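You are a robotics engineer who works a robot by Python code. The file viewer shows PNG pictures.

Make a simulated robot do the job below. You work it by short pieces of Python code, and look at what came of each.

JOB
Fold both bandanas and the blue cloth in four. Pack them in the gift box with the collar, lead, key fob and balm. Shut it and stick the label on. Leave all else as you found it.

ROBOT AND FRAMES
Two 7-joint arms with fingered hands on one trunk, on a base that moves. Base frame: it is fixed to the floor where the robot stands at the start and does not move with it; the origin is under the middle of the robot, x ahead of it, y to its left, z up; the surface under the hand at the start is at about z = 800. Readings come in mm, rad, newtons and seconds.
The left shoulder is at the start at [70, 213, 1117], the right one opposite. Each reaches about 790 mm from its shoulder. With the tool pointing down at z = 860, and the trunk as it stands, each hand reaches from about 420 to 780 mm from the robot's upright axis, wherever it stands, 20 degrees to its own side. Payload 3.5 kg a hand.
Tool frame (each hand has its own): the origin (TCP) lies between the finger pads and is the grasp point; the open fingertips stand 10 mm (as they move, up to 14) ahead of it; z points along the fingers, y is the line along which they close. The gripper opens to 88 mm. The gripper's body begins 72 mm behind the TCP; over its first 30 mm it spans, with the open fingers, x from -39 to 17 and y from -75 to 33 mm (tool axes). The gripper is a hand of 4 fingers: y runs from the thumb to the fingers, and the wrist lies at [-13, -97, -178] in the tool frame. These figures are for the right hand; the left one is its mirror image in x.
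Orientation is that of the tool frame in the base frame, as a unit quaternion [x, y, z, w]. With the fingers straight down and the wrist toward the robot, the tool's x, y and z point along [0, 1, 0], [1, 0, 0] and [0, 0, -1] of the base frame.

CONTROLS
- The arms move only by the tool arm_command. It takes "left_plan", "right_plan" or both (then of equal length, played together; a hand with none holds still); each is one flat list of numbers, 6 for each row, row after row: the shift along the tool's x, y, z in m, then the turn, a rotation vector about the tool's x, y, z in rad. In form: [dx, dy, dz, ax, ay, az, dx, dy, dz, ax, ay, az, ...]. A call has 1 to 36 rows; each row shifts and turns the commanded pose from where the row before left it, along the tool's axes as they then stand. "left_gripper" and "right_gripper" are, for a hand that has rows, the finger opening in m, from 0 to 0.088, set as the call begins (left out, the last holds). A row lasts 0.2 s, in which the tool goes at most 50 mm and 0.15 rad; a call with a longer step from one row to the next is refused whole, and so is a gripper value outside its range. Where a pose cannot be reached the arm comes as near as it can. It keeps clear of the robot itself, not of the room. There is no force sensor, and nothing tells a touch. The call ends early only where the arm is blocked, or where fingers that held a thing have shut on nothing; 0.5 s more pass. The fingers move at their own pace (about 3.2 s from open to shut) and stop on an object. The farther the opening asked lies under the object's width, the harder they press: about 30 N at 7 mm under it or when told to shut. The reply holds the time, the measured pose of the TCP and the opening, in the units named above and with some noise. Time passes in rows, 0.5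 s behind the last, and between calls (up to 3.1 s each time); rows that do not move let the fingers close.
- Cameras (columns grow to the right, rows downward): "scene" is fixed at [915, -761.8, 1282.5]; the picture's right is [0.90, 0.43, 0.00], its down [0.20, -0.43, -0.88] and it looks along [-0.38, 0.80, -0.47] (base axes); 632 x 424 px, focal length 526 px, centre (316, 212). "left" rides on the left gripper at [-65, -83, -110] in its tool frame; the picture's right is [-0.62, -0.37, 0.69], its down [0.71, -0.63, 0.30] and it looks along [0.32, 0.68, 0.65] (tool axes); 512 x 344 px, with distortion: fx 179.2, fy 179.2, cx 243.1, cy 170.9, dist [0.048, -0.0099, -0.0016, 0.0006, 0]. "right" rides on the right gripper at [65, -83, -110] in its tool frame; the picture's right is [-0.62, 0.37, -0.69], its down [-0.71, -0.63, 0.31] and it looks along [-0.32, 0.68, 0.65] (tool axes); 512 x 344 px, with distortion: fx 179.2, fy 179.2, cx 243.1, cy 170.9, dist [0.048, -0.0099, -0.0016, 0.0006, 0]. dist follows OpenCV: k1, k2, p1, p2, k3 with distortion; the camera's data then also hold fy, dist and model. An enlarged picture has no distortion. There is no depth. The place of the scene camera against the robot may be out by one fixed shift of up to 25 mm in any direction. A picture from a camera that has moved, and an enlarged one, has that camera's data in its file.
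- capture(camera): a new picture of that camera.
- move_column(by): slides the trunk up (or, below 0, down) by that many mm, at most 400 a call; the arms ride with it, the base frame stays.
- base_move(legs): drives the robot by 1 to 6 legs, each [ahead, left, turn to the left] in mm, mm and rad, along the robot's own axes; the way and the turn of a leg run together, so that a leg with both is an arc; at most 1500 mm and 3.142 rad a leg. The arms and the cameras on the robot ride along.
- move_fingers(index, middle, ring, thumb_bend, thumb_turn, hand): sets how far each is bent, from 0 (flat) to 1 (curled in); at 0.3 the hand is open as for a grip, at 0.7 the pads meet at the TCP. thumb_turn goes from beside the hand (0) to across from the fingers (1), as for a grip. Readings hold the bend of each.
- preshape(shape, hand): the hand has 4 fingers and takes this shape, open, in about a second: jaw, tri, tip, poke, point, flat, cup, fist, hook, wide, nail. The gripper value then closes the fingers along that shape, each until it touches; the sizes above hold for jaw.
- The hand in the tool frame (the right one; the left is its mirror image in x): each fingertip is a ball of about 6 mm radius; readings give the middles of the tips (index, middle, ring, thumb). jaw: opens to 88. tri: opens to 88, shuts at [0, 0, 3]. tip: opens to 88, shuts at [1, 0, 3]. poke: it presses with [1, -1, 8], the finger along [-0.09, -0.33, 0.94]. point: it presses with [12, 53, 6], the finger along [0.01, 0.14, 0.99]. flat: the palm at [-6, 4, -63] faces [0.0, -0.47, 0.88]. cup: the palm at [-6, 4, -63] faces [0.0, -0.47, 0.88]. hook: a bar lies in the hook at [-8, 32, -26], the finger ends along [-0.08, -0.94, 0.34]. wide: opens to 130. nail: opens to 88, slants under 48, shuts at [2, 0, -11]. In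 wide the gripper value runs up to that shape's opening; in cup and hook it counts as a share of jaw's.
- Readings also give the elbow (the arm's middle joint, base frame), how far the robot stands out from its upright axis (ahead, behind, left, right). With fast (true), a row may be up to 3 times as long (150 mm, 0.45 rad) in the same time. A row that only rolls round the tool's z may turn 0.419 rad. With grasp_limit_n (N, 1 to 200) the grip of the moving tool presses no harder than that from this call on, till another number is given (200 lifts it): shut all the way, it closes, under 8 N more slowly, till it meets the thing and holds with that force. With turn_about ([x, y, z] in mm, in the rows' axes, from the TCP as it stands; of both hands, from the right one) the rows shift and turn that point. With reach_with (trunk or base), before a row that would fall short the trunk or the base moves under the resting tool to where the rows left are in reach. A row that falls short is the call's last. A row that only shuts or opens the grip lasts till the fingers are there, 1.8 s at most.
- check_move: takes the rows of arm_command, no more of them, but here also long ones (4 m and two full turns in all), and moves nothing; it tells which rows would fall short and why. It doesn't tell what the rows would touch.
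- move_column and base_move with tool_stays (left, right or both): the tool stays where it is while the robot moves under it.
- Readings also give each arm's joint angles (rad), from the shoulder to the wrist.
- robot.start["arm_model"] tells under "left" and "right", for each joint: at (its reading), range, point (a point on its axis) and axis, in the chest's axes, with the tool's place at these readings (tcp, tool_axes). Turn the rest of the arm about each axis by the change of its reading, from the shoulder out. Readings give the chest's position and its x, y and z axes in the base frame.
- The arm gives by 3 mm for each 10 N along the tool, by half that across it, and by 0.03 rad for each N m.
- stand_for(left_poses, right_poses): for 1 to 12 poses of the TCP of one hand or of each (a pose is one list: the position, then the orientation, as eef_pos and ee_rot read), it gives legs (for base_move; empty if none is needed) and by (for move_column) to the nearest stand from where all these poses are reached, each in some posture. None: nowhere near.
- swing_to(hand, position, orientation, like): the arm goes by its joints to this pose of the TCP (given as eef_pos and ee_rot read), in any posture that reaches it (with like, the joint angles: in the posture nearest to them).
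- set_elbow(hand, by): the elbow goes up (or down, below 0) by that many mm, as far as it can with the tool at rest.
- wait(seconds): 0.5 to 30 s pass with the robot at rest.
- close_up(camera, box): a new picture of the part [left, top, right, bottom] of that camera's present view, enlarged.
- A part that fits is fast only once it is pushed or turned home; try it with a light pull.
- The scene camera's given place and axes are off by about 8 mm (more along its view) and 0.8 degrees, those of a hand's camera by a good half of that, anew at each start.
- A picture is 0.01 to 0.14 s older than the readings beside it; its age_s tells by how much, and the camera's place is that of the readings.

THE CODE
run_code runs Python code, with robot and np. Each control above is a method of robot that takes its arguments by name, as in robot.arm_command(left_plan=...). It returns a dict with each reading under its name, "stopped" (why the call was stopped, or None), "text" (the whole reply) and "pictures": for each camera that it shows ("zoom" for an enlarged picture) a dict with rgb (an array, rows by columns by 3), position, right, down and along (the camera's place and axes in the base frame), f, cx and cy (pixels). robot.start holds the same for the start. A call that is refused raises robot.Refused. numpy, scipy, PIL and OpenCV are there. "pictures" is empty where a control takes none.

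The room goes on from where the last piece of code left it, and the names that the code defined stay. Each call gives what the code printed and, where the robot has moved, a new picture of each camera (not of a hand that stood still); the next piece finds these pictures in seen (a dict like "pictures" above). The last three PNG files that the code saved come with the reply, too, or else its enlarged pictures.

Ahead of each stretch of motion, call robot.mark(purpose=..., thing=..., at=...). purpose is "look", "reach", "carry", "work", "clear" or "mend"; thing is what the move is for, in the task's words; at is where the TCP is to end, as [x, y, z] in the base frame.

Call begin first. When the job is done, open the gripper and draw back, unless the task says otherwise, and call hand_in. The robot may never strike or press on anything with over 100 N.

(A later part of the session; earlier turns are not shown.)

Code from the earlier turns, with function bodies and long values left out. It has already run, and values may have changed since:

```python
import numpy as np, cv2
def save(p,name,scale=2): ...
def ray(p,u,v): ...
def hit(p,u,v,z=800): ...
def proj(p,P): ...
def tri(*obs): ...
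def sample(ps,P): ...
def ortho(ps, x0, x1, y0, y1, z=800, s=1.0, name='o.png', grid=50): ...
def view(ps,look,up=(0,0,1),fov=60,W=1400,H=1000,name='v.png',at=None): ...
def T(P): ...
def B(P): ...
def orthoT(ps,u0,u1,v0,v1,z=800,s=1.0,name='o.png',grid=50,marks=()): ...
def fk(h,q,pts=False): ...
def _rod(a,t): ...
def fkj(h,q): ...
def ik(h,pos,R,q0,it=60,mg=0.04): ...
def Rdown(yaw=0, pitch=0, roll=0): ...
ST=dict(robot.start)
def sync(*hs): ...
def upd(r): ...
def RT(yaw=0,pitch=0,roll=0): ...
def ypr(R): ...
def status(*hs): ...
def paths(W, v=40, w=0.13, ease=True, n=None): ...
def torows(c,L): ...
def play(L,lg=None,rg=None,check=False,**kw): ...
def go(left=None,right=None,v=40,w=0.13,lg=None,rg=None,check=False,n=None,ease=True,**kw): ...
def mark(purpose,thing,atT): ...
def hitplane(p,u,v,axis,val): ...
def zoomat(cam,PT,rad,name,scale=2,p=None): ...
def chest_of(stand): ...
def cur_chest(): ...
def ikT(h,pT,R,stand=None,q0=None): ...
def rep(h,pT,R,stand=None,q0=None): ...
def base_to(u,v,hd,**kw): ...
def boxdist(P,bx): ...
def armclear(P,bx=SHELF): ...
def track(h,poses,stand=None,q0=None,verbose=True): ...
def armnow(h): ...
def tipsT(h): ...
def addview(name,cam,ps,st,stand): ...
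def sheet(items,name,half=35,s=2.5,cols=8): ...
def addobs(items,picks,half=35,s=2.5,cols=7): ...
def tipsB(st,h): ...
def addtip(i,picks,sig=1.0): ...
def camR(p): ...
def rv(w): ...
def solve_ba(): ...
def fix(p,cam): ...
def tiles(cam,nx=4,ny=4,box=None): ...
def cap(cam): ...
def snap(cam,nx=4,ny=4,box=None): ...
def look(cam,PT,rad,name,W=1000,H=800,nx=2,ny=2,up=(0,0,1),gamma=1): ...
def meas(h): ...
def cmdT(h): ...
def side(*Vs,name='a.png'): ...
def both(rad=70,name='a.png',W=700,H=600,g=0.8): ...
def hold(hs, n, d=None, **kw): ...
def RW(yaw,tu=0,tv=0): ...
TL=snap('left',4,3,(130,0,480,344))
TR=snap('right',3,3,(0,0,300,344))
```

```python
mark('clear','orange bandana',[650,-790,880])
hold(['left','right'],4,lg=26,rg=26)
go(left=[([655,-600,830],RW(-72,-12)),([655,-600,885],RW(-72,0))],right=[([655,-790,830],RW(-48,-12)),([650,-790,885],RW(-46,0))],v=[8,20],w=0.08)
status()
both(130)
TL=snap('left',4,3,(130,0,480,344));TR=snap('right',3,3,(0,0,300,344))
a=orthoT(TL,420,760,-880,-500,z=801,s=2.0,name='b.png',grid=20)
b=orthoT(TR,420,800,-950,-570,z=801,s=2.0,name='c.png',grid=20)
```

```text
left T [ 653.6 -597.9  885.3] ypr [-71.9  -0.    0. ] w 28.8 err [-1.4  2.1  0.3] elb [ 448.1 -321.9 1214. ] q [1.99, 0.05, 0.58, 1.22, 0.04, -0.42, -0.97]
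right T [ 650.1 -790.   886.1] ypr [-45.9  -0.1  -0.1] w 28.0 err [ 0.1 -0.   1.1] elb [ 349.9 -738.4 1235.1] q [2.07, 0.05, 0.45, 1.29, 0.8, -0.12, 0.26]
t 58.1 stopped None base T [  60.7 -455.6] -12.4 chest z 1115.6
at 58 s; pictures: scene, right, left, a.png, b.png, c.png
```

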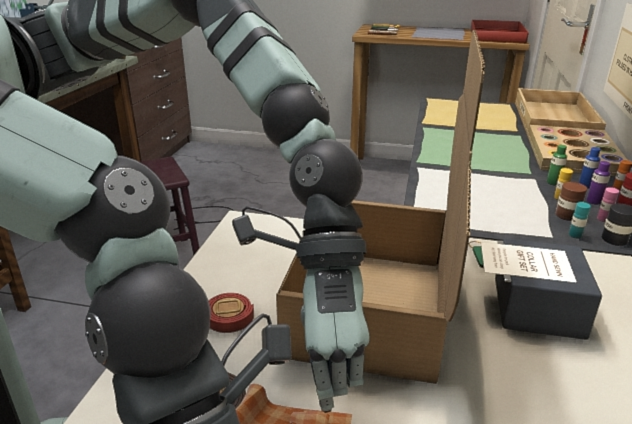

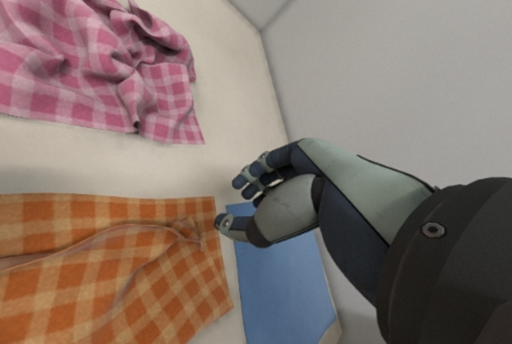

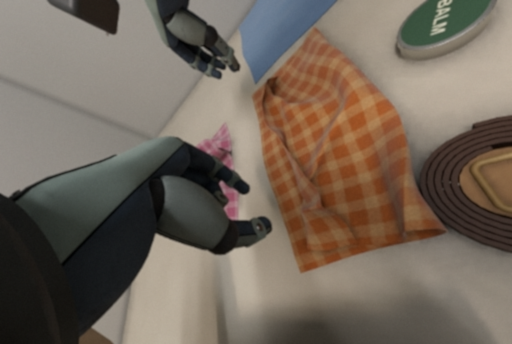

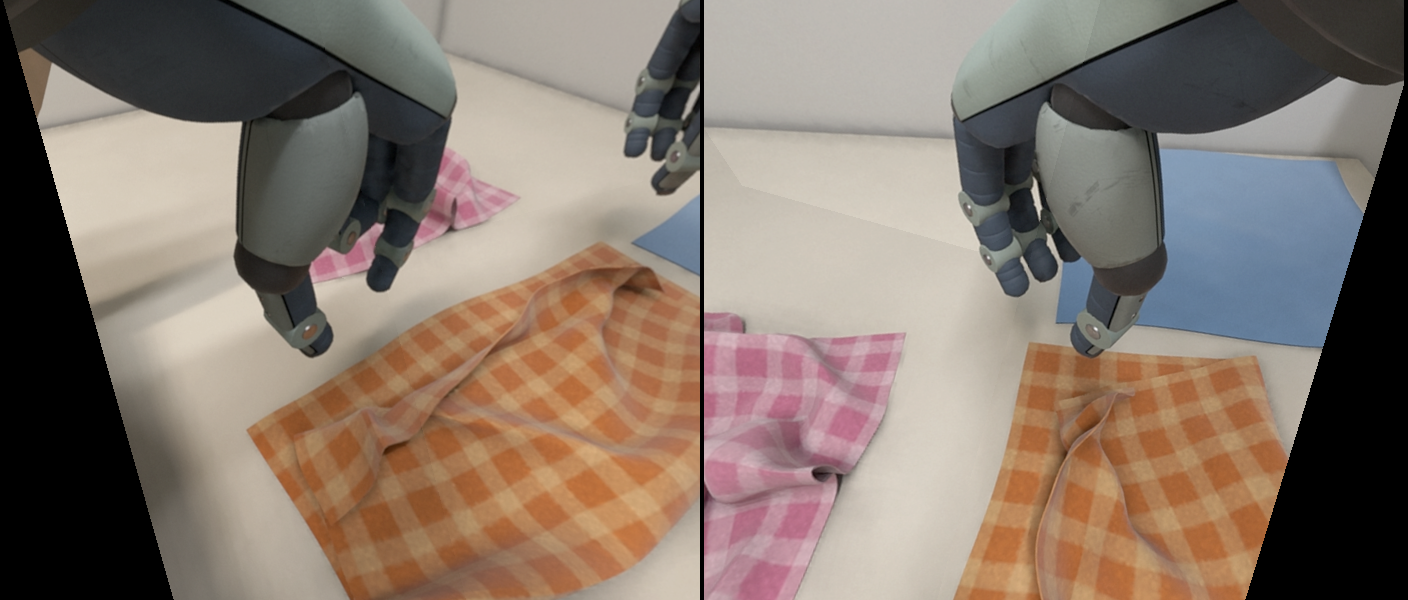

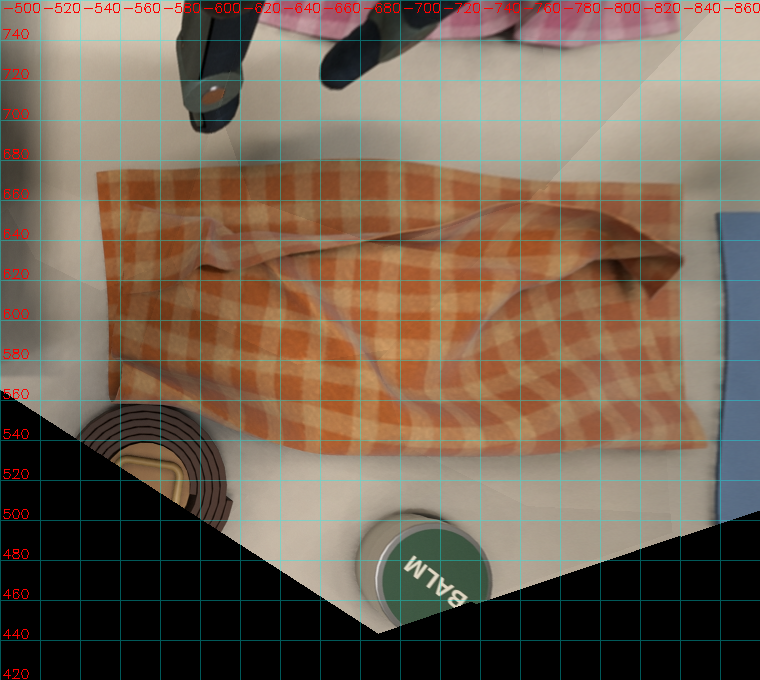

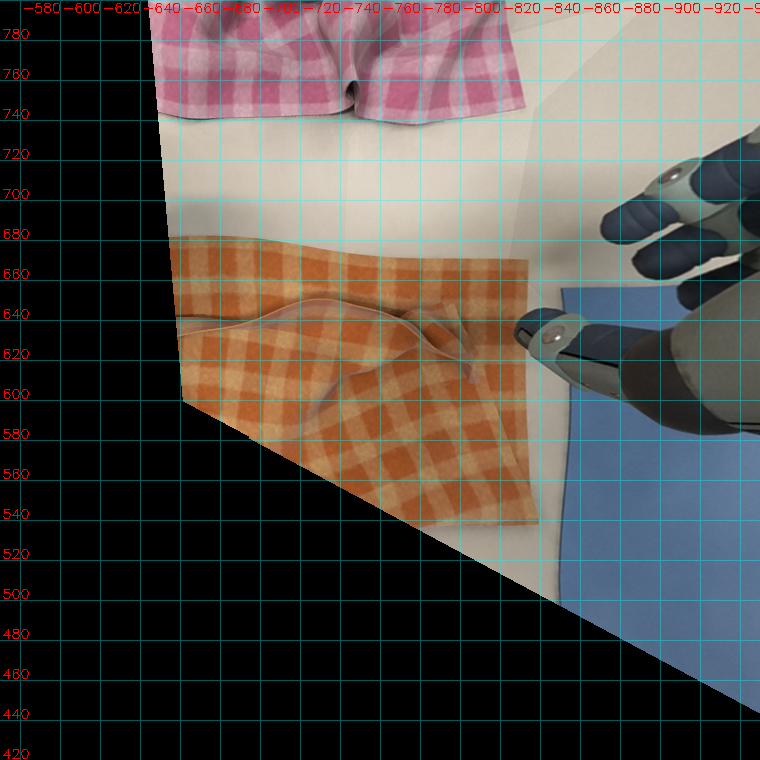

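```python
Va=look('left',[615,-580,803],75,None,W=750,H=700,gamma=0.8);Vb=look('scene',[615,-580,803],85,None,W=750,H=700,gamma=0.8)
side(Va,Vb,name='a.png')
Vc=look('right',[620,-790,803],75,None,W=750,H=700,gamma=0.8);Vd=look('left',[620,-790,803],75,None,W=750,H=700,gamma=0.8)
side(Vc,Vd,name='b.png')
```

```text
at 58 s; pictures: a.png, b.png
```

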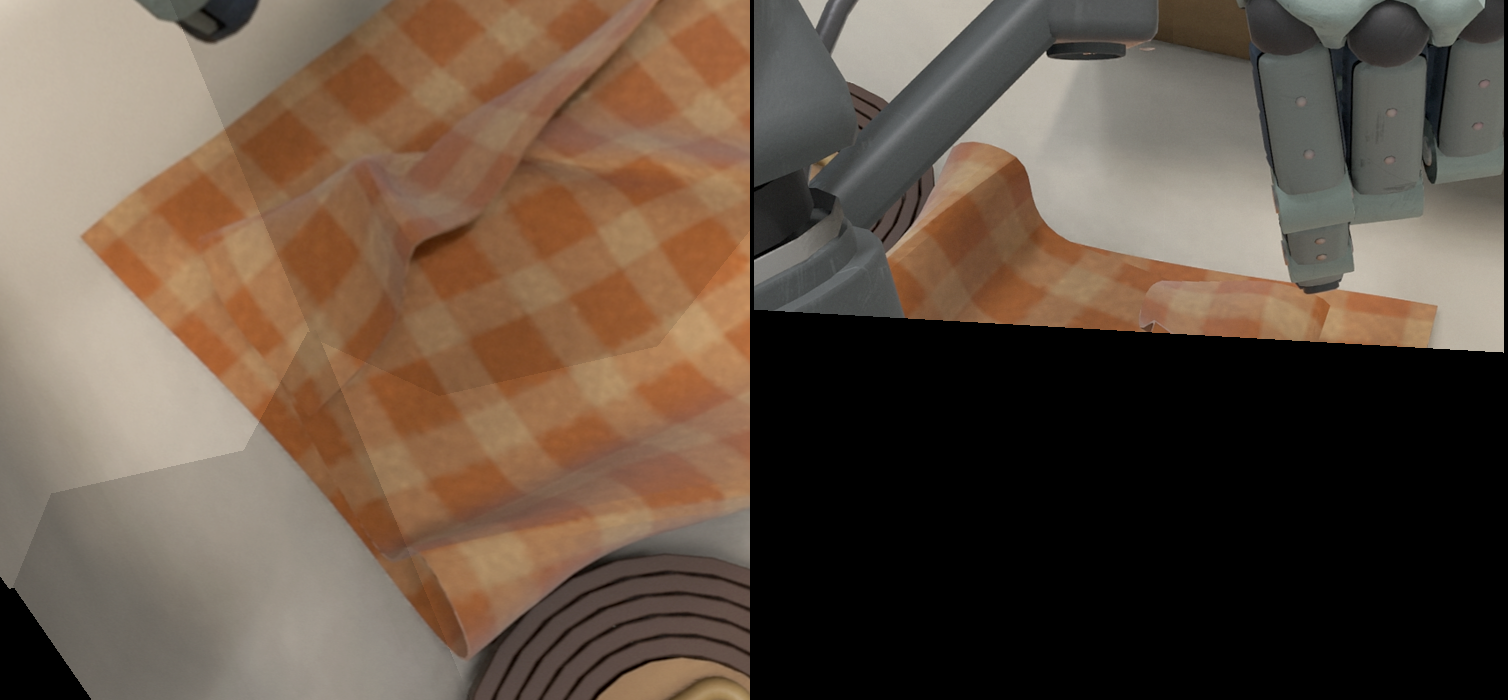

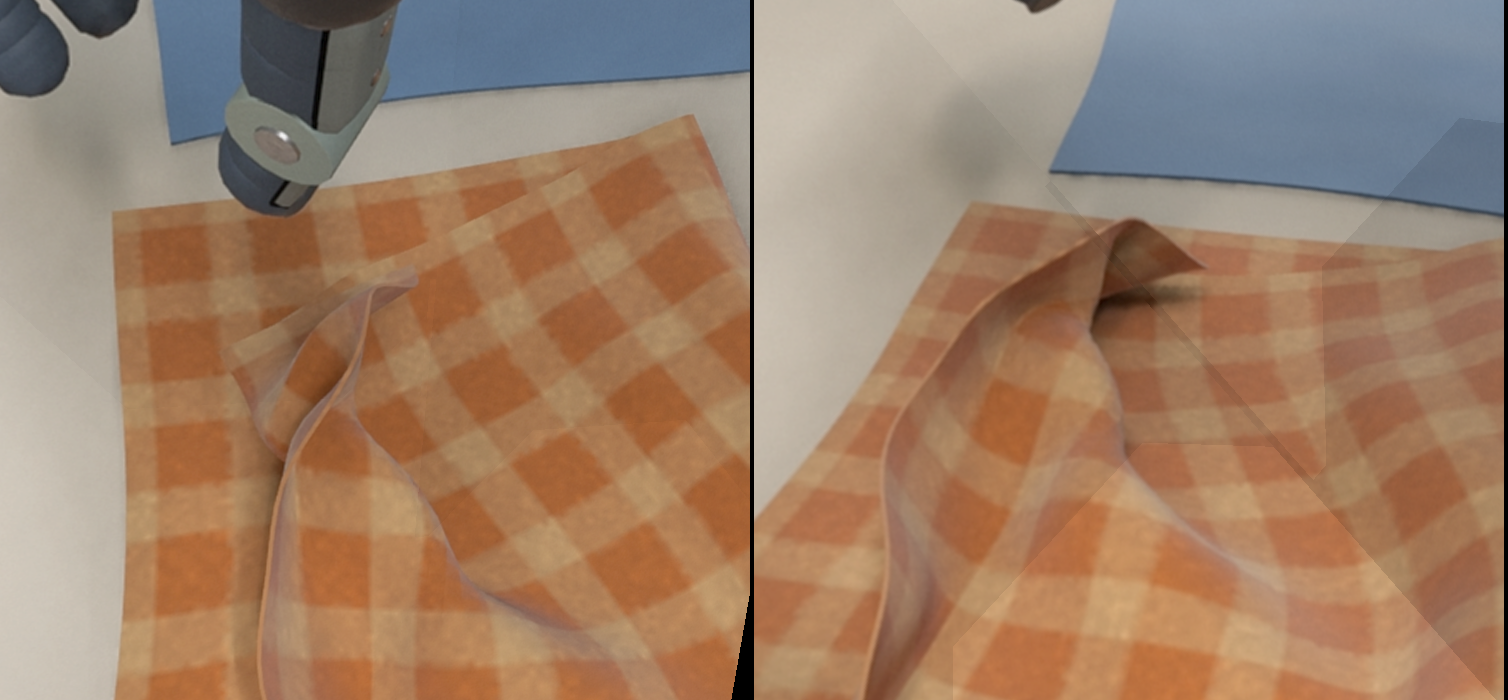

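```python
mark('mend','orange bandana',[578,-748,808])
go(left=[([610,-612,850],RT(-50)),([598,-614,811],RT(-35))],right=[([590,-757,850],RT(-42)),([578,-748,808],RT(-40))],v=[22,12],lg=14)
status()
both(90);
```

```text
left T [ 597.  -612.9  811.4] ypr [-35.  -0.   0.] w 14.4 err [-1.   1.1  0.4] elb [ 438.6 -367.  1203. ] q [1.95, -0.09, 0.69, 1.51, 0.46, 0.2, -0.31]
right T [ 578.4 -747.5  807.7] ypr [-40.3   0.4  -0.1] w 28.0 err [ 0.4  0.5 -0.3] elb [ 354.1 -742.7 1224. ] q [2.03, 0.07, 0.47, 1.66, 0.77, 0.21, 0.44]
t 60.9 stopped None base T [  60.7 -455.6] -12.4 chest z 1115.6
at 61 s; pictures: scene, right, left, a.png
```

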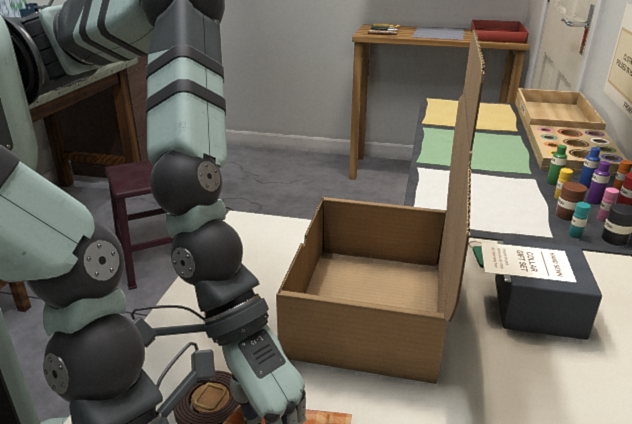

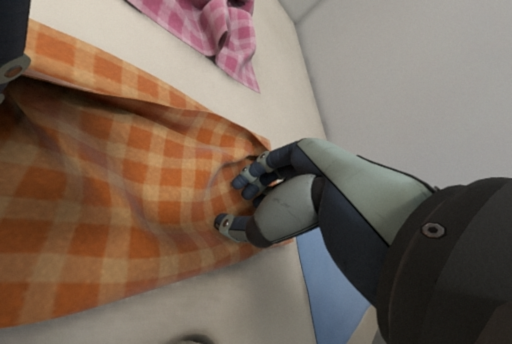

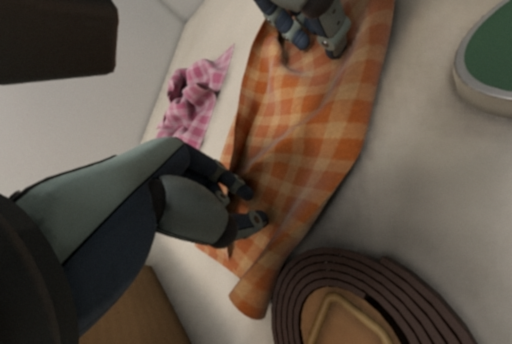

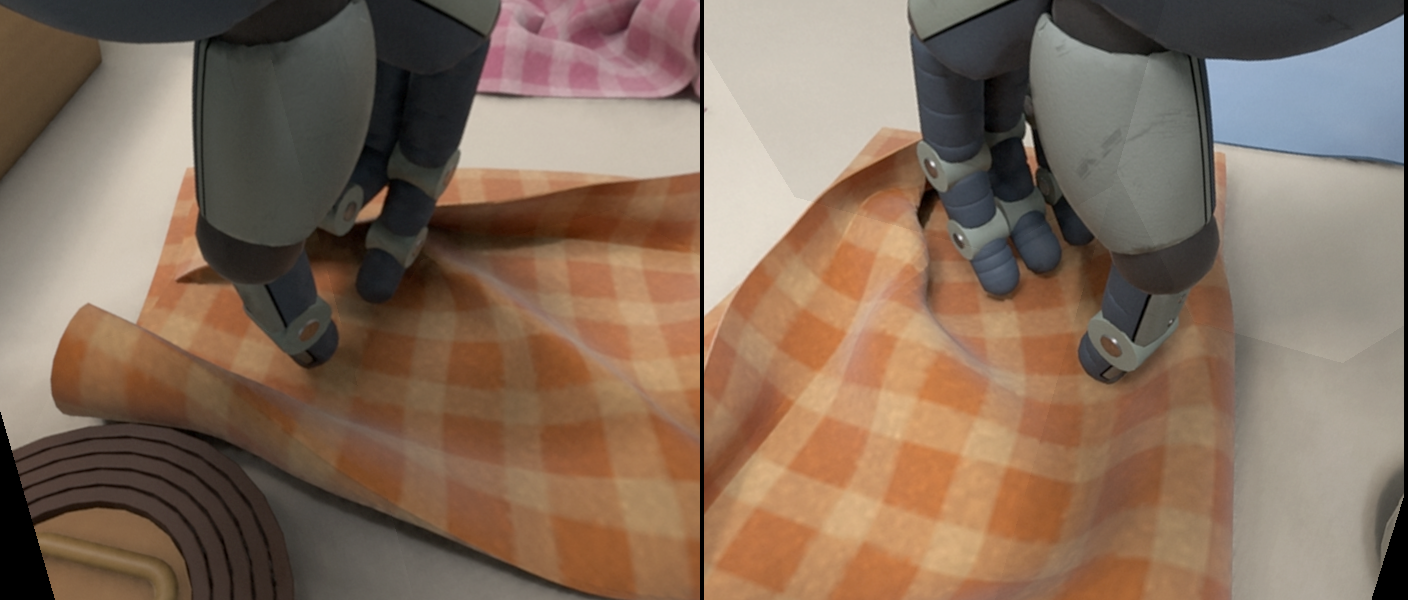

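```python
mark('mend','orange bandana',[680,-815,880])
go(left=[([640,-592,812.5],None),([685,-570,814],None),([690,-572,840],None),([665,-590,900],RT(-45))],
   right=[([625,-782,809.5],None),([670,-815,811],None),([678,-818,838],None),([655,-795,900],RT(-42))],v=[12,12,16,25])
status()
TL=snap('left',4,3,(130,0,512,344));TR=snap('right',3,3,(0,0,300,344))
both(150)
a=orthoT(TL,420,760,-880,-500,z=801,s=2.0,name='b.png',grid=20)
b=orthoT(TR,420,800,-950,-570,z=801,s=2.0,name='c.png',grid=20)
```

```text
left T [ 664.2 -587.9  899.9] ypr [-44.8  -0.1   0.1] w 14.4 err [-0.8  2.1 -0.1] elb [ 436.6 -327.6 1240. ] q [2.08, 0.03, 0.64, 1.36, 0.31, -0.16, -0.59]
right T [ 655.1 -794.6  899.9] ypr [-41.9  -0.    0. ] w 28.0 err [ 0.1  0.4 -0.1] elb [ 344.6 -743.6 1244.9] q [2.11, 0.07, 0.42, 1.3, 0.72, -0.14, 0.2]
t 64.6 stopped None base T [  60.7 -455.6] -12.4 chest z 1115.8
at 65 s; pictures: scene, right, left, a.png, b.png, c.png
```

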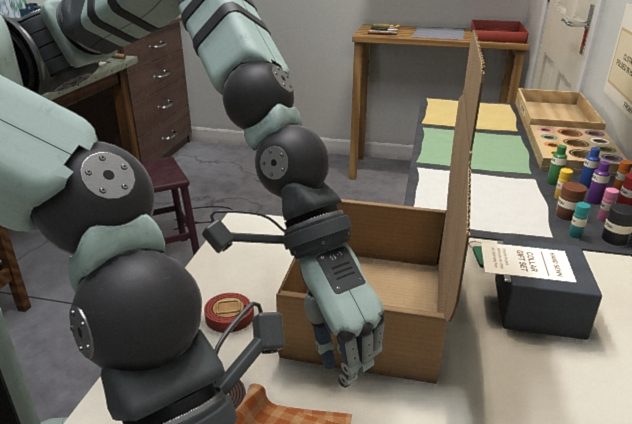

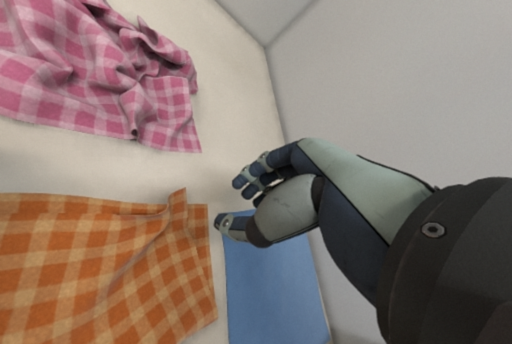

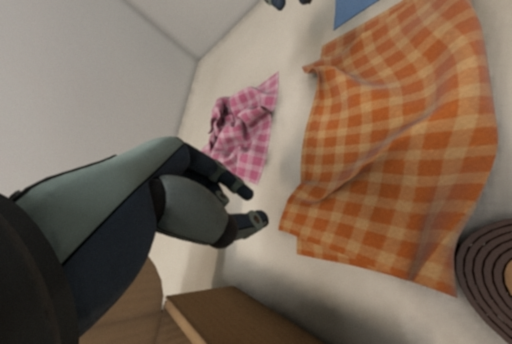

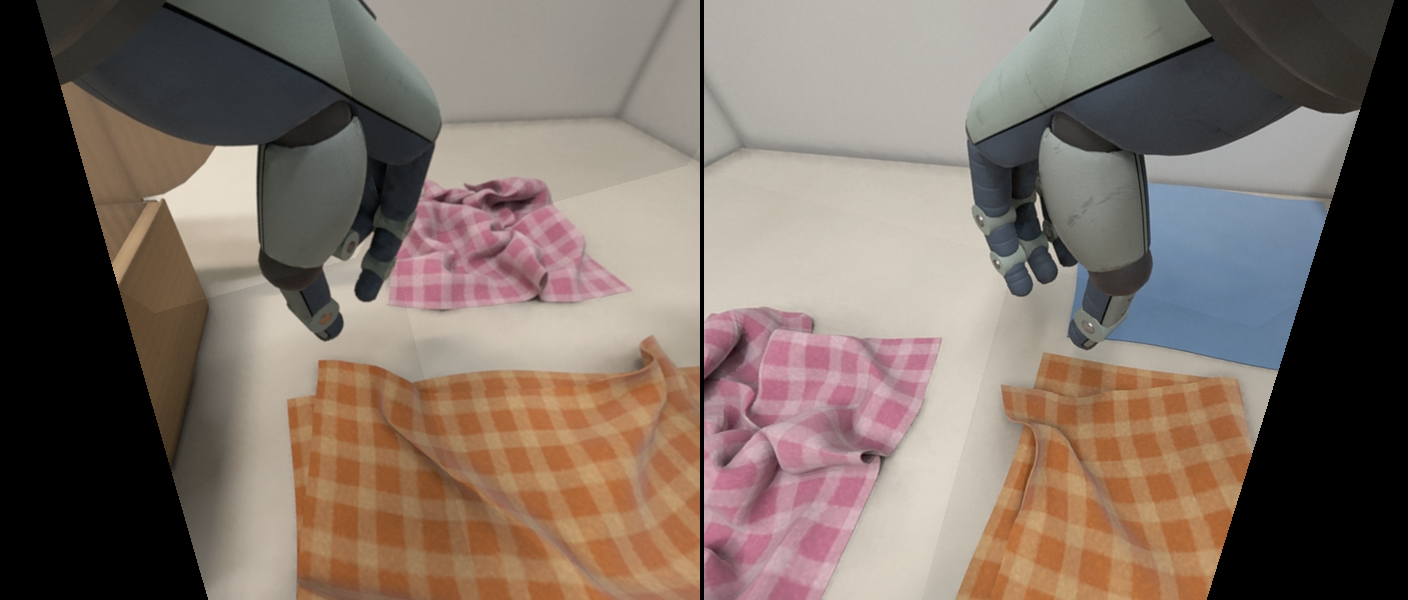

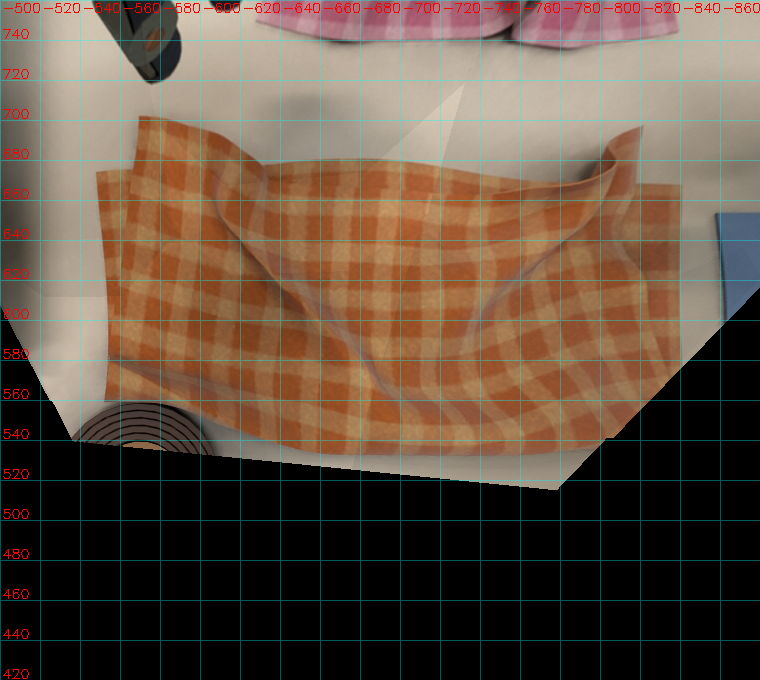

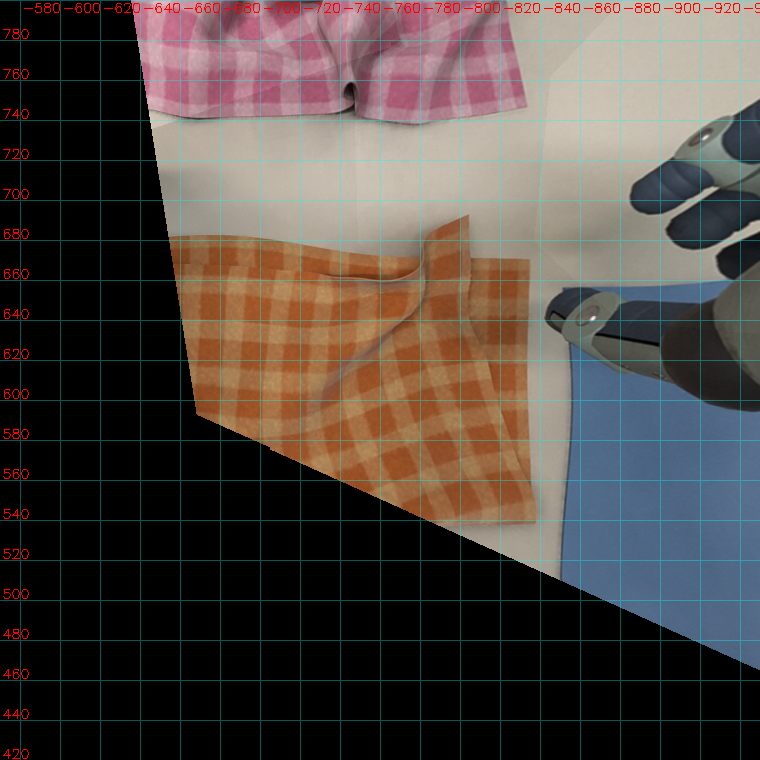

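```python
def tcp_for(h,k,PT,R):
    tip=np.array(ST[h+'_fingertips'][k]) if np.isscalar(k) else np.array(k,float)
    return np.array(PT,float)-T(R@tip)
Rr=RT(-72,-10);pr=tcp_for('right',0,[662,-792,803.5],Rr);print(pr)
track('right',[(pr+[0,0,30],Rr),(pr,Rr),(pr+[-8,-32,0],Rr)])
track('left',[([672,-584,809.5],RT(-20)),([658,-562,809.5],RT(-20))])
```

```text
[ 651.7 -776.7  809.5]
   right [ 652. -777.  839.] ypr [-72. -10.   0.] OK  q 1.80 -0.11 0.39 0.77 0.98 -0.54 0.47 elb [ 380. -697. 1155.] j5 [ 586. -669. 1072.] shelf 140/136
   right [ 652. -777.  809.] ypr [-72. -10.   0.] OK  q 1.72 -0.12 0.37 0.72 0.95 -0.52 0.48 elb [ 383. -695. 1132.] j5 [ 586. -670. 1043.] shelf 138/138
   right [ 644. -809.  809.] ypr [-72. -10.   0.] OK  q 1.75 -0.03 0.39 0.80 0.92 -0.47 0.46 elb [ 380. -719. 1141.] j5 [ 581. -703. 1046.] shelf 115/115
   left [ 672. -584.  810.] ypr [-20.  -0.   0.] OK  q 1.85 -0.11 0.64 1.21 0.55 0.06 -0.22 elb [ 446. -370. 1174.] j5 [ 548. -524. 1048.] shelf 348/348
   left [ 658. -562.  810.] ypr [-20.  -0.   0.] OK  q 1.90 -0.04 0.64 1.36 0.54 0.14 -0.20 elb [ 450. -351. 1188.] j5 [ 539. -503. 1051.] shelf 363/350
at 65 s; pictures: none, as the robot has not moved
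```

```python
mark('work','orange bandana',pr)
go(left=[([672,-585,835],RT(-22)),([672,-584,809.3],RT(-20))],right=[(pr+[0,0,26],RT(-70,-9)),(pr,Rr)],v=[22,10])
status()
both(90);
```

```text
left T [ 670.8 -582.3  809.7] ypr [-19.8  -0.    0. ] w 14.4 err [-1.2  1.7  0.4] elb [ 444.2 -369.4 1179.9] q [1.87, -0.1, 0.64, 1.25, 0.55, 0.08, -0.2]
right T [ 653.1 -776.1  809.9] ypr [-72.   -9.7   0.1] w 24.8 err [1.5 0.6 0.4] elb [ 380.8 -693.5 1132.9] q [1.72, -0.13, 0.37, 0.71, 0.96, -0.52, 0.49]
t 66.6 stopped None base T [  60.7 -455.6] -12.4 chest z 1115.8
at 67 s; pictures: scene, right, left, a.png
```

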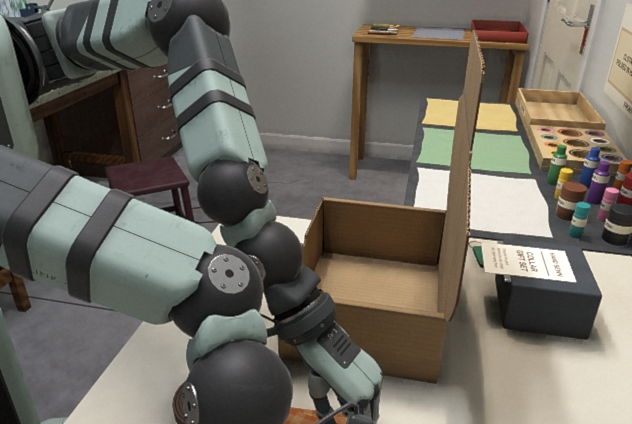

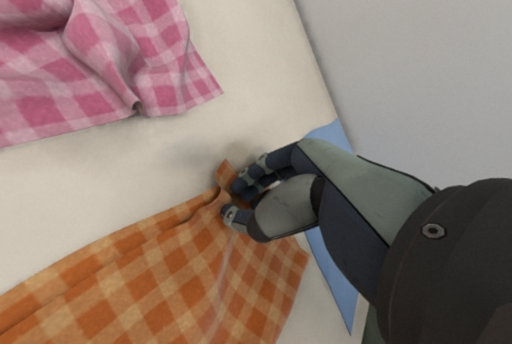

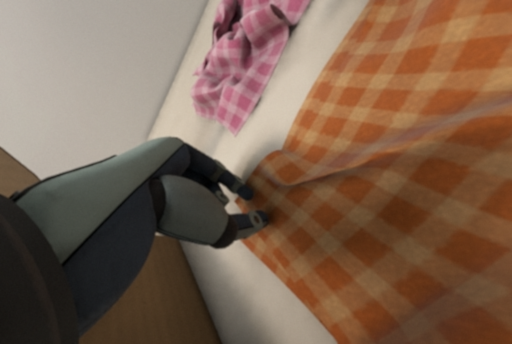

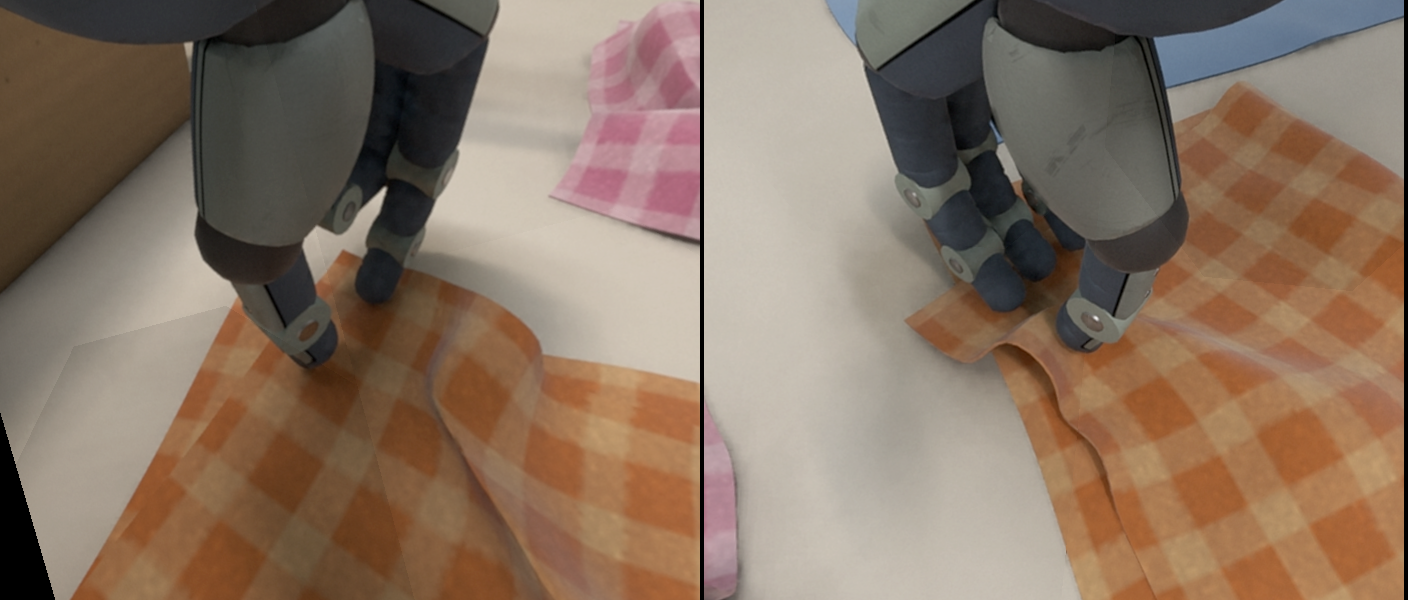

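```python
pl=cmdT('left');pr=cmdT('right')
mark('work','orange bandana',pr+[-8,-30,0])
go(left=[(pl+[0,0,-1.2],None),(pl+[-15,20,-1.0],None)],right=[(pr+[0,0,-1.2],None),(pr+[-8,-30,-1.0],None)],v=[2,7],ease=False)
status()
mark('clear','orange bandana',[640,-800,890])
go(left=[(pl+[-15,20,20],None),([650,-580,900],RT(-40))],right=[(pr+[-8,-30,20],None),([635,-800,890],RT(-60))],v=[14,25])
TL=snap('left',4,3,(130,0,512,344));TR=snap('right',3,3,(0,0,300,344))
both(150)
a=orthoT(TL,420,760,-880,-500,z=801,s=2.0,name='b.png',grid=20)
b=orthoT(TR,420,800,-950,-570,z=801,s=2.0,name='c.png',grid=20)
```

```text
left T [ 655.8 -562.7  808.3] ypr [-19.9  -0.1  -0.1] w 14.4 err [-1.2  1.3  0. ] elb [ 447.1 -352.6 1192.8] q [1.92, -0.05, 0.63, 1.4, 0.54, 0.16, -0.17]
right T [ 645.  -806.7  808.3] ypr [-72.   -9.7   0.1] w 26.4 err [ 1.4 -0.  -0.2] elb [ 378.3 -717.4 1142.2] q [1.75, -0.04, 0.39, 0.8, 0.93, -0.46, 0.47]
t 68.5 stopped None base T [  60.7 -455.6] -12.4 chest z 1115.8
at 71 s; pictures: scene, right, left, a.png, b.png, c.png
```

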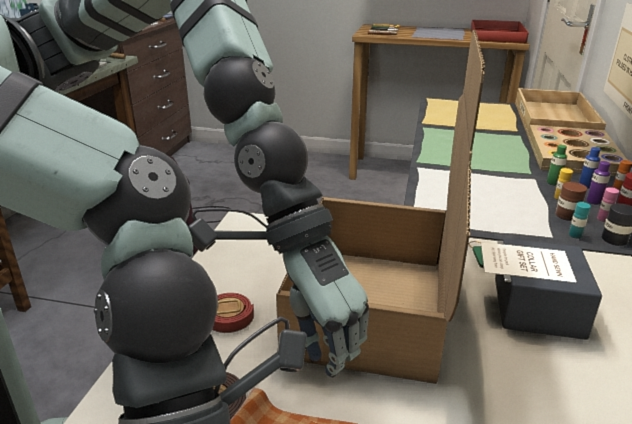

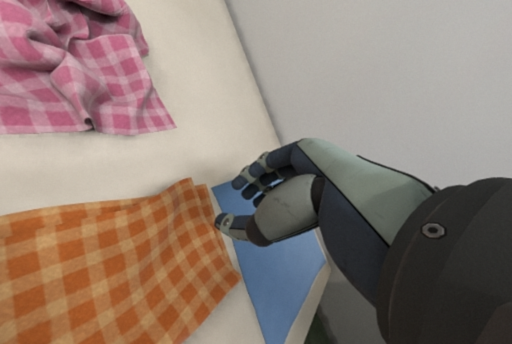

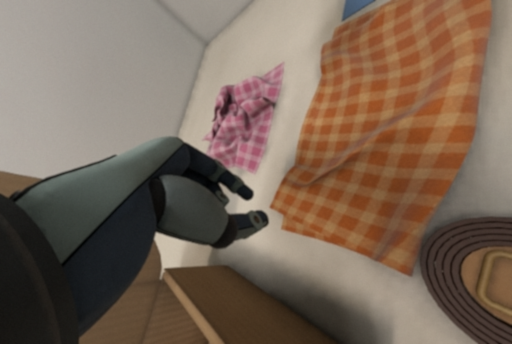

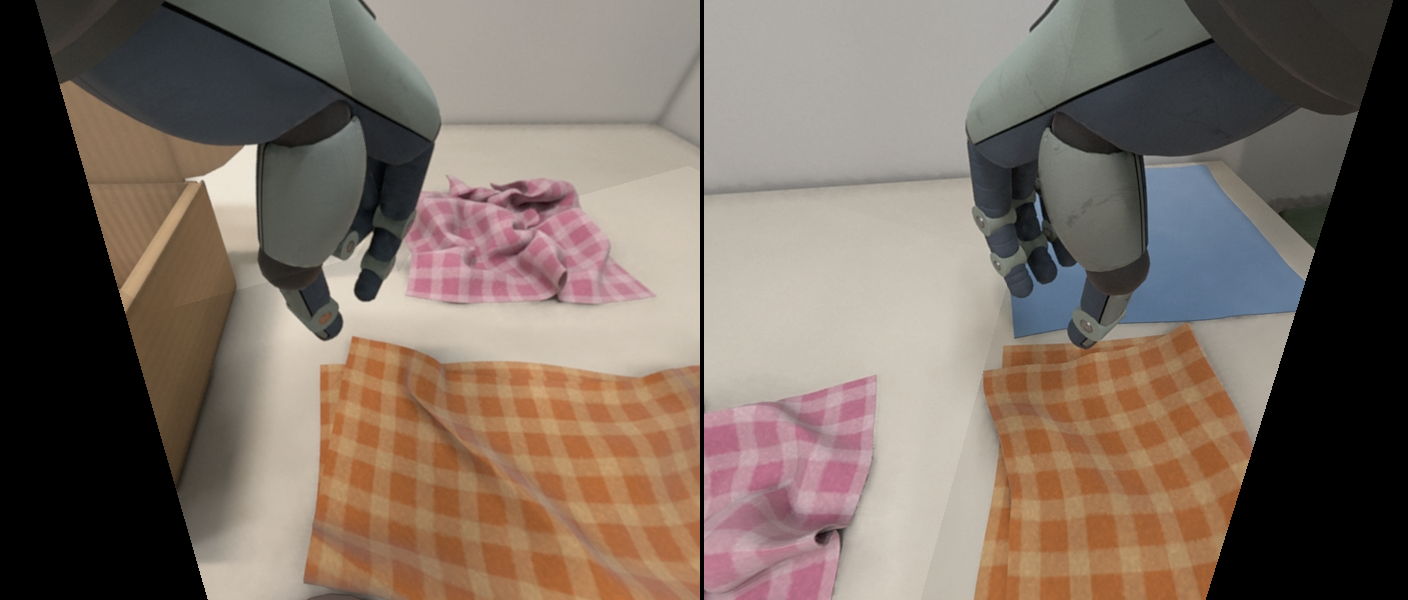

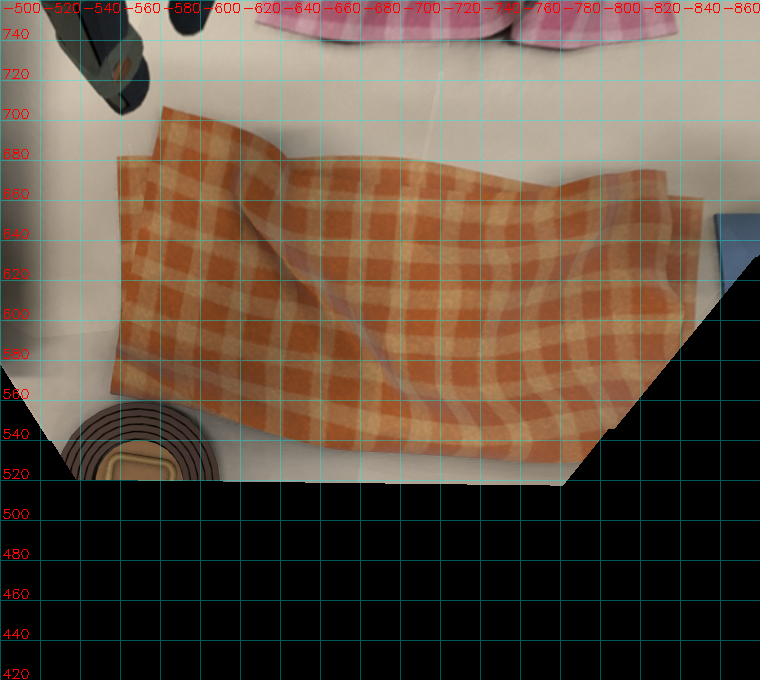

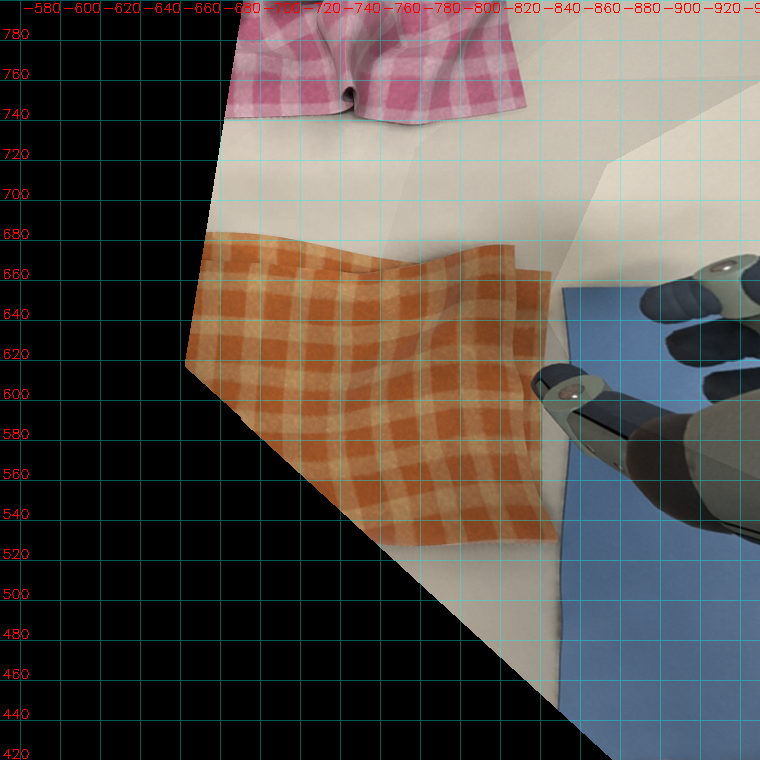

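```python
Rl=RT(-25,-8);pl=tcp_for('left',0,[696,-591,803.5],Rl);print(pl)
mark('mend','orange bandana',pl)
go(left=[(pl+[0,0,20],Rl),(pl,Rl)],v=[24,9])
status('left');print(tipsT('left')[[0,3]])
look('left',T(meas('left')[0]),70,'a.png',gamma=0.8);
```

```text
[ 685.5 -587.2  808.1]
left T [ 684.2 -586.   808.7] ypr [-25.1  -7.9  -0.3] w 14.4 err [-1.3  1.1  0.6] elb [ 442.5 -382.3 1163.2] q [1.81, -0.15, 0.57, 1.0, 0.49, -0.23, -0.33]
t 72.8 stopped None base T [  60.7 -455.6] -12.4 chest z 1116.1
[[ 694.7 -589.9  804.2]
 [ 671.8 -579.8  809. ]]
at 73 s; pictures: scene, left, a.png
```

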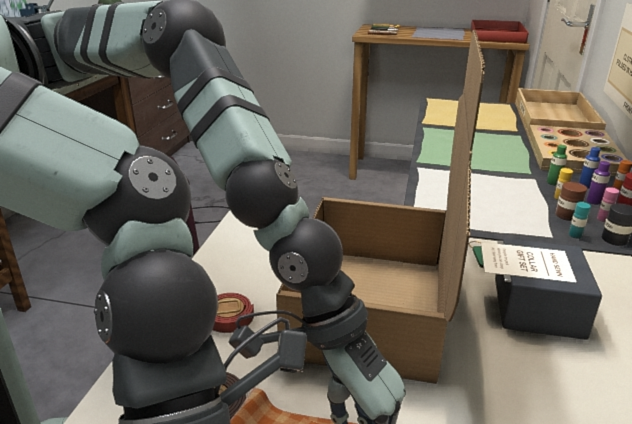

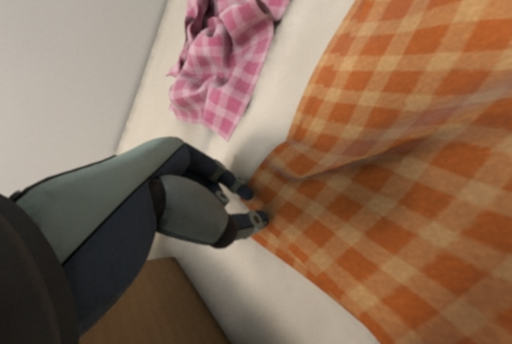

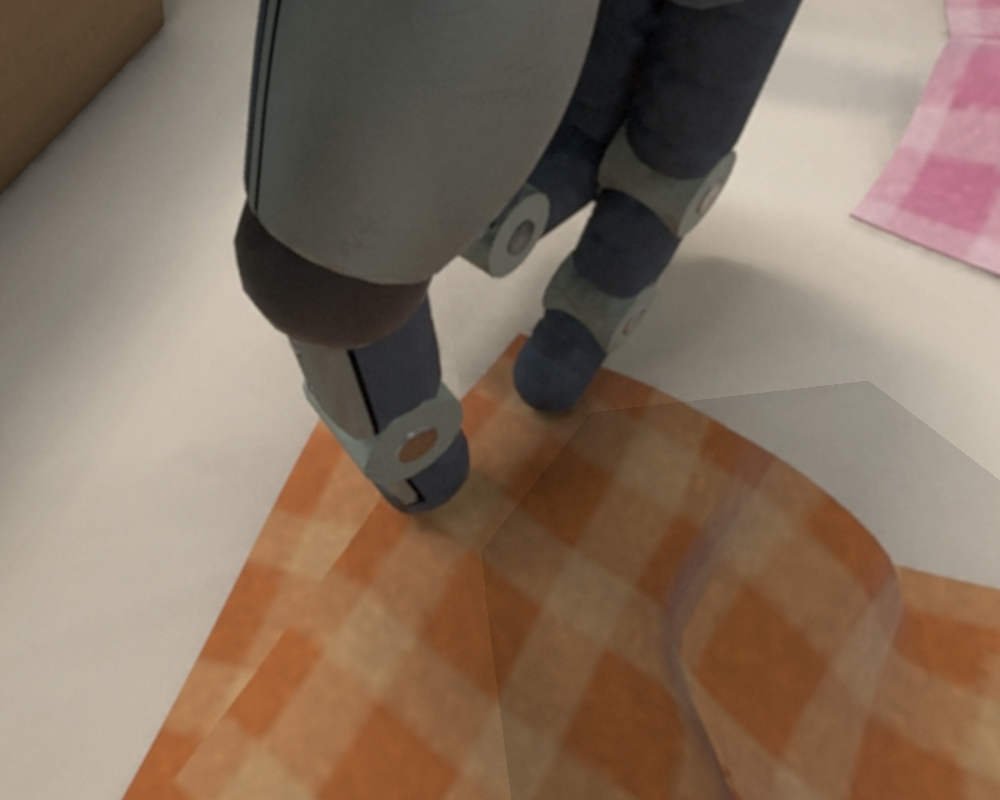

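```python
pl=cmdT('left')
mark('mend','orange bandana',pl+[-18,24,0])
go(left=[(pl+[0,0,-1.6],None),(pl+[-6,14,-1.6],None),(pl+[-18,24,-1.2],None)],v=[2,7,7],ease=False)
status('left')
look('left',T(meas('left')[0]),90,'a.png',gamma=0.8);
```

```text
left T [ 666.9 -561.8  809.1] ypr [-25.1  -7.6  -0.3] w 12.4 err [-0.6  1.4  2.2] elb [ 448.7 -355.  1183.1] q [1.88, -0.06, 0.62, 1.21, 0.5, -0.11, -0.34]
t 74.5 stopped None base T [  60.7 -455.6] -12.4 chest z 1116.6
at 74 s; pictures: scene, left, a.png
```

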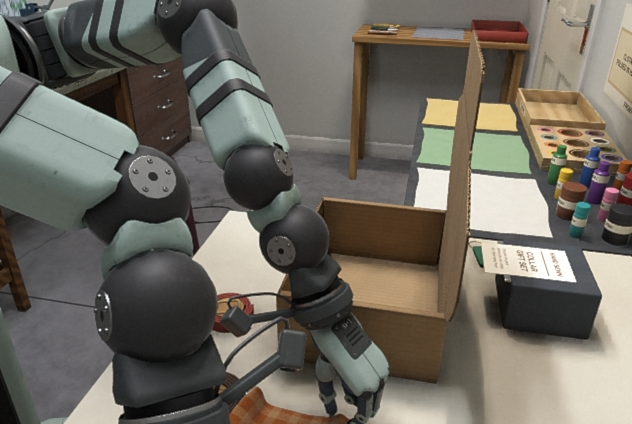

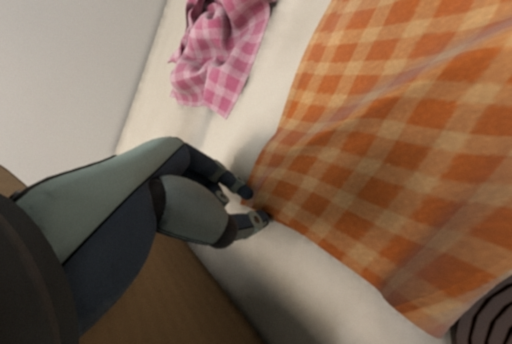

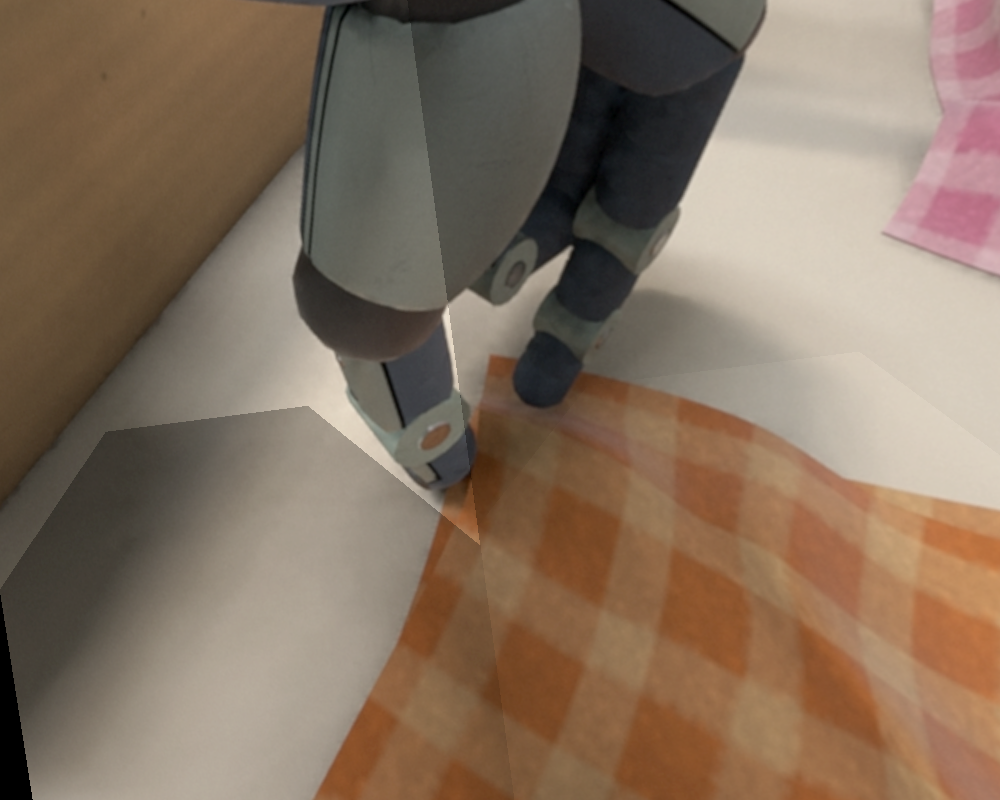

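```python
for h in ('right','left'):
  for yw in (-85,-75):
    track(h,[([605,-811,850],RT(yw)),([605,-811,808],RT(yw)),([610,-705,893],RT(yw)),([618,-622,818],RT(yw)),([620,-570,815],RT(yw,-15))])
```

```text
right [ 605 -811  850] ypr [-85.  -0.   0.] OK  q 1.87 -0.05 0.48 1.03 1.20 -0.33 0.69 elb [ 375. -710. 1180.] j5 [ 564. -661. 1072.] shelf 136/136
   right [ 605 -811  808] ypr [-85.  -0.   0.] OK  q 1.77 -0.07 0.45 0.96 1.16 -0.30 0.72 elb [ 380. -707. 1149.] j5 [ 565. -663. 1031.] shelf 129/129
   right [ 610 -705  893] ypr [-85.  -0.   0.] OK  q 1.92 -0.30 0.52 0.91 1.36 -0.51 0.70 elb [ 371. -636. 1188.] j5 [ 561. -552. 1105.] shelf 155/137
   right [ 618 -622  818] ypr [-85.  -0.   0.] NO 30/30 q 1.71 -0.36 0.73 0.79 1.43 -0.26 0.78 elb [ 376. -615. 1133.] j5 [ 550. -502. 1050.] shelf 155/155
   right [ 620 -570  815] ypr [-85. -15.   0.] NO 29/22 q 1.66 -0.36 0.92 0.63 1.43 -0.29 0.67 elb [ 376. -612. 1123.] j5 [ 562. -500. 1072.] shelf 155/155
   right [ 605 -811  850] ypr [-75.  -0.   0.] OK  q 1.94 0.01 0.49 1.20 1.10 -0.20 0.64 elb [ 367. -728. 1200.] j5 [ 546. -673. 1077.] shelf 128/128
   right [ 605 -811  808] ypr [-75.  -0.   0.] OK  q 1.84 -0.01 0.47 1.14 1.06 -0.16 0.67 elb [ 375. -725. 1169.] j5 [ 548. -674. 1037.] shelf 118/118
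   right [ 610 -705  893] ypr [-75.  -0.   0.] OK  q 2.00 -0.21 0.60 1.13 1.26 -0.36 0.70 elb [ 366. -658. 1214.] j5 [ 542. -565. 1113.] shelf 155/127
   right [ 618 -622  818] ypr [-75.  -0.   0.] NO 13/13 q 1.69 -0.36 0.79 0.76 1.43 -0.14 0.62 elb [ 376. -614. 1127.] j5 [ 550. -497. 1050.] shelf 155/155
   right [ 620 -570  815] ypr [-75. -15.   0.] NO 13/13 q 1.64 -0.36 0.98 0.58 1.43 -0.20 0.47 elb [ 375. -611. 1118.] j5 [ 565. -501. 1074.] shelf 155/155
   left [ 605 -811  850] ypr [-85.  -0.   0.] NO 158/158 q 1.60 -0.36 0.82 0.46 0.29 -0.96 -1.06 elb [ 419. -431. 1139.] j5 [ 562. -572. 1041.] shelf 258/258
   left [ 605 -811  808] ypr [-85.  -0.   0.] NO 228/228 q 1.36 -0.31 1.43 0.50 0.78 -0.53 -1.84 elb [ 397. -444. 1037.] j5 [ 572. -567.  973.] shelf 331/241
   left [ 610 -705  893] ypr [-85.  -0.   0.] NO 190/0 q 1.83 -0.19 0.78 0.85 0.21 -0.64 -1.16 elb [ 435. -396. 1170.] j5 [ 571. -562. 1107.] shelf 302/274
   left [ 618 -622  818] ypr [-85.  -0.   0.] OK  q 1.77 0.03 0.71 1.11 0.11 -0.46 -1.29 elb [ 462. -334. 1154.] j5 [ 587. -481. 1042.] shelf 382/311
   left [ 620 -570  815] ypr [-85. -15.   0.] OK  q 1.85 -0.04 0.60 1.09 0.27 -0.60 -1.27 elb [ 453. -351. 1175.] j5 [ 587. -492. 1063.] shelf 394/384
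   left [ 605 -811  850] ypr [-75.  -0.   0.] NO 145/145 q 1.74 -0.36 0.61 0.77 -0.02 -0.68 -0.73 elb [ 410. -444. 1114.] j5 [ 535. -627. 1081.] shelf 245/245
   left [ 605 -811  808] ypr [-75.  -0.   0.] NO 232/226 q 1.52 -0.36 1.05 0.56 0.58 -0.68 -1.32 elb [ 405. -445. 1071.] j5 [ 555. -606. 1032.] shelf 285/247
   left [ 610 -705  893] ypr [-75.  -0.   0.] NO 104/0 q 1.82 -0.15 0.96 0.93 0.45 -0.44 -1.18 elb [ 440. -387. 1172.] j5 [ 557. -568. 1116.] shelf 294/262
   left [ 618 -622  818] ypr [-75.  -0.   0.] OK  q 1.74 0.10 0.90 1.19 0.33 -0.27 -1.29 elb [ 466. -318. 1148.] j5 [ 575. -485. 1048.] shelf 375/303
   left [ 620 -570  815] ypr [-75. -15.   0.] OK  q 1.81 0.02 0.80 1.11 0.51 -0.46 -1.29 elb [ 459. -338. 1166.] j5 [ 581. -497. 1069.] shelf 387/377
at 74 s; pictures: none, as the robot has not moved
```

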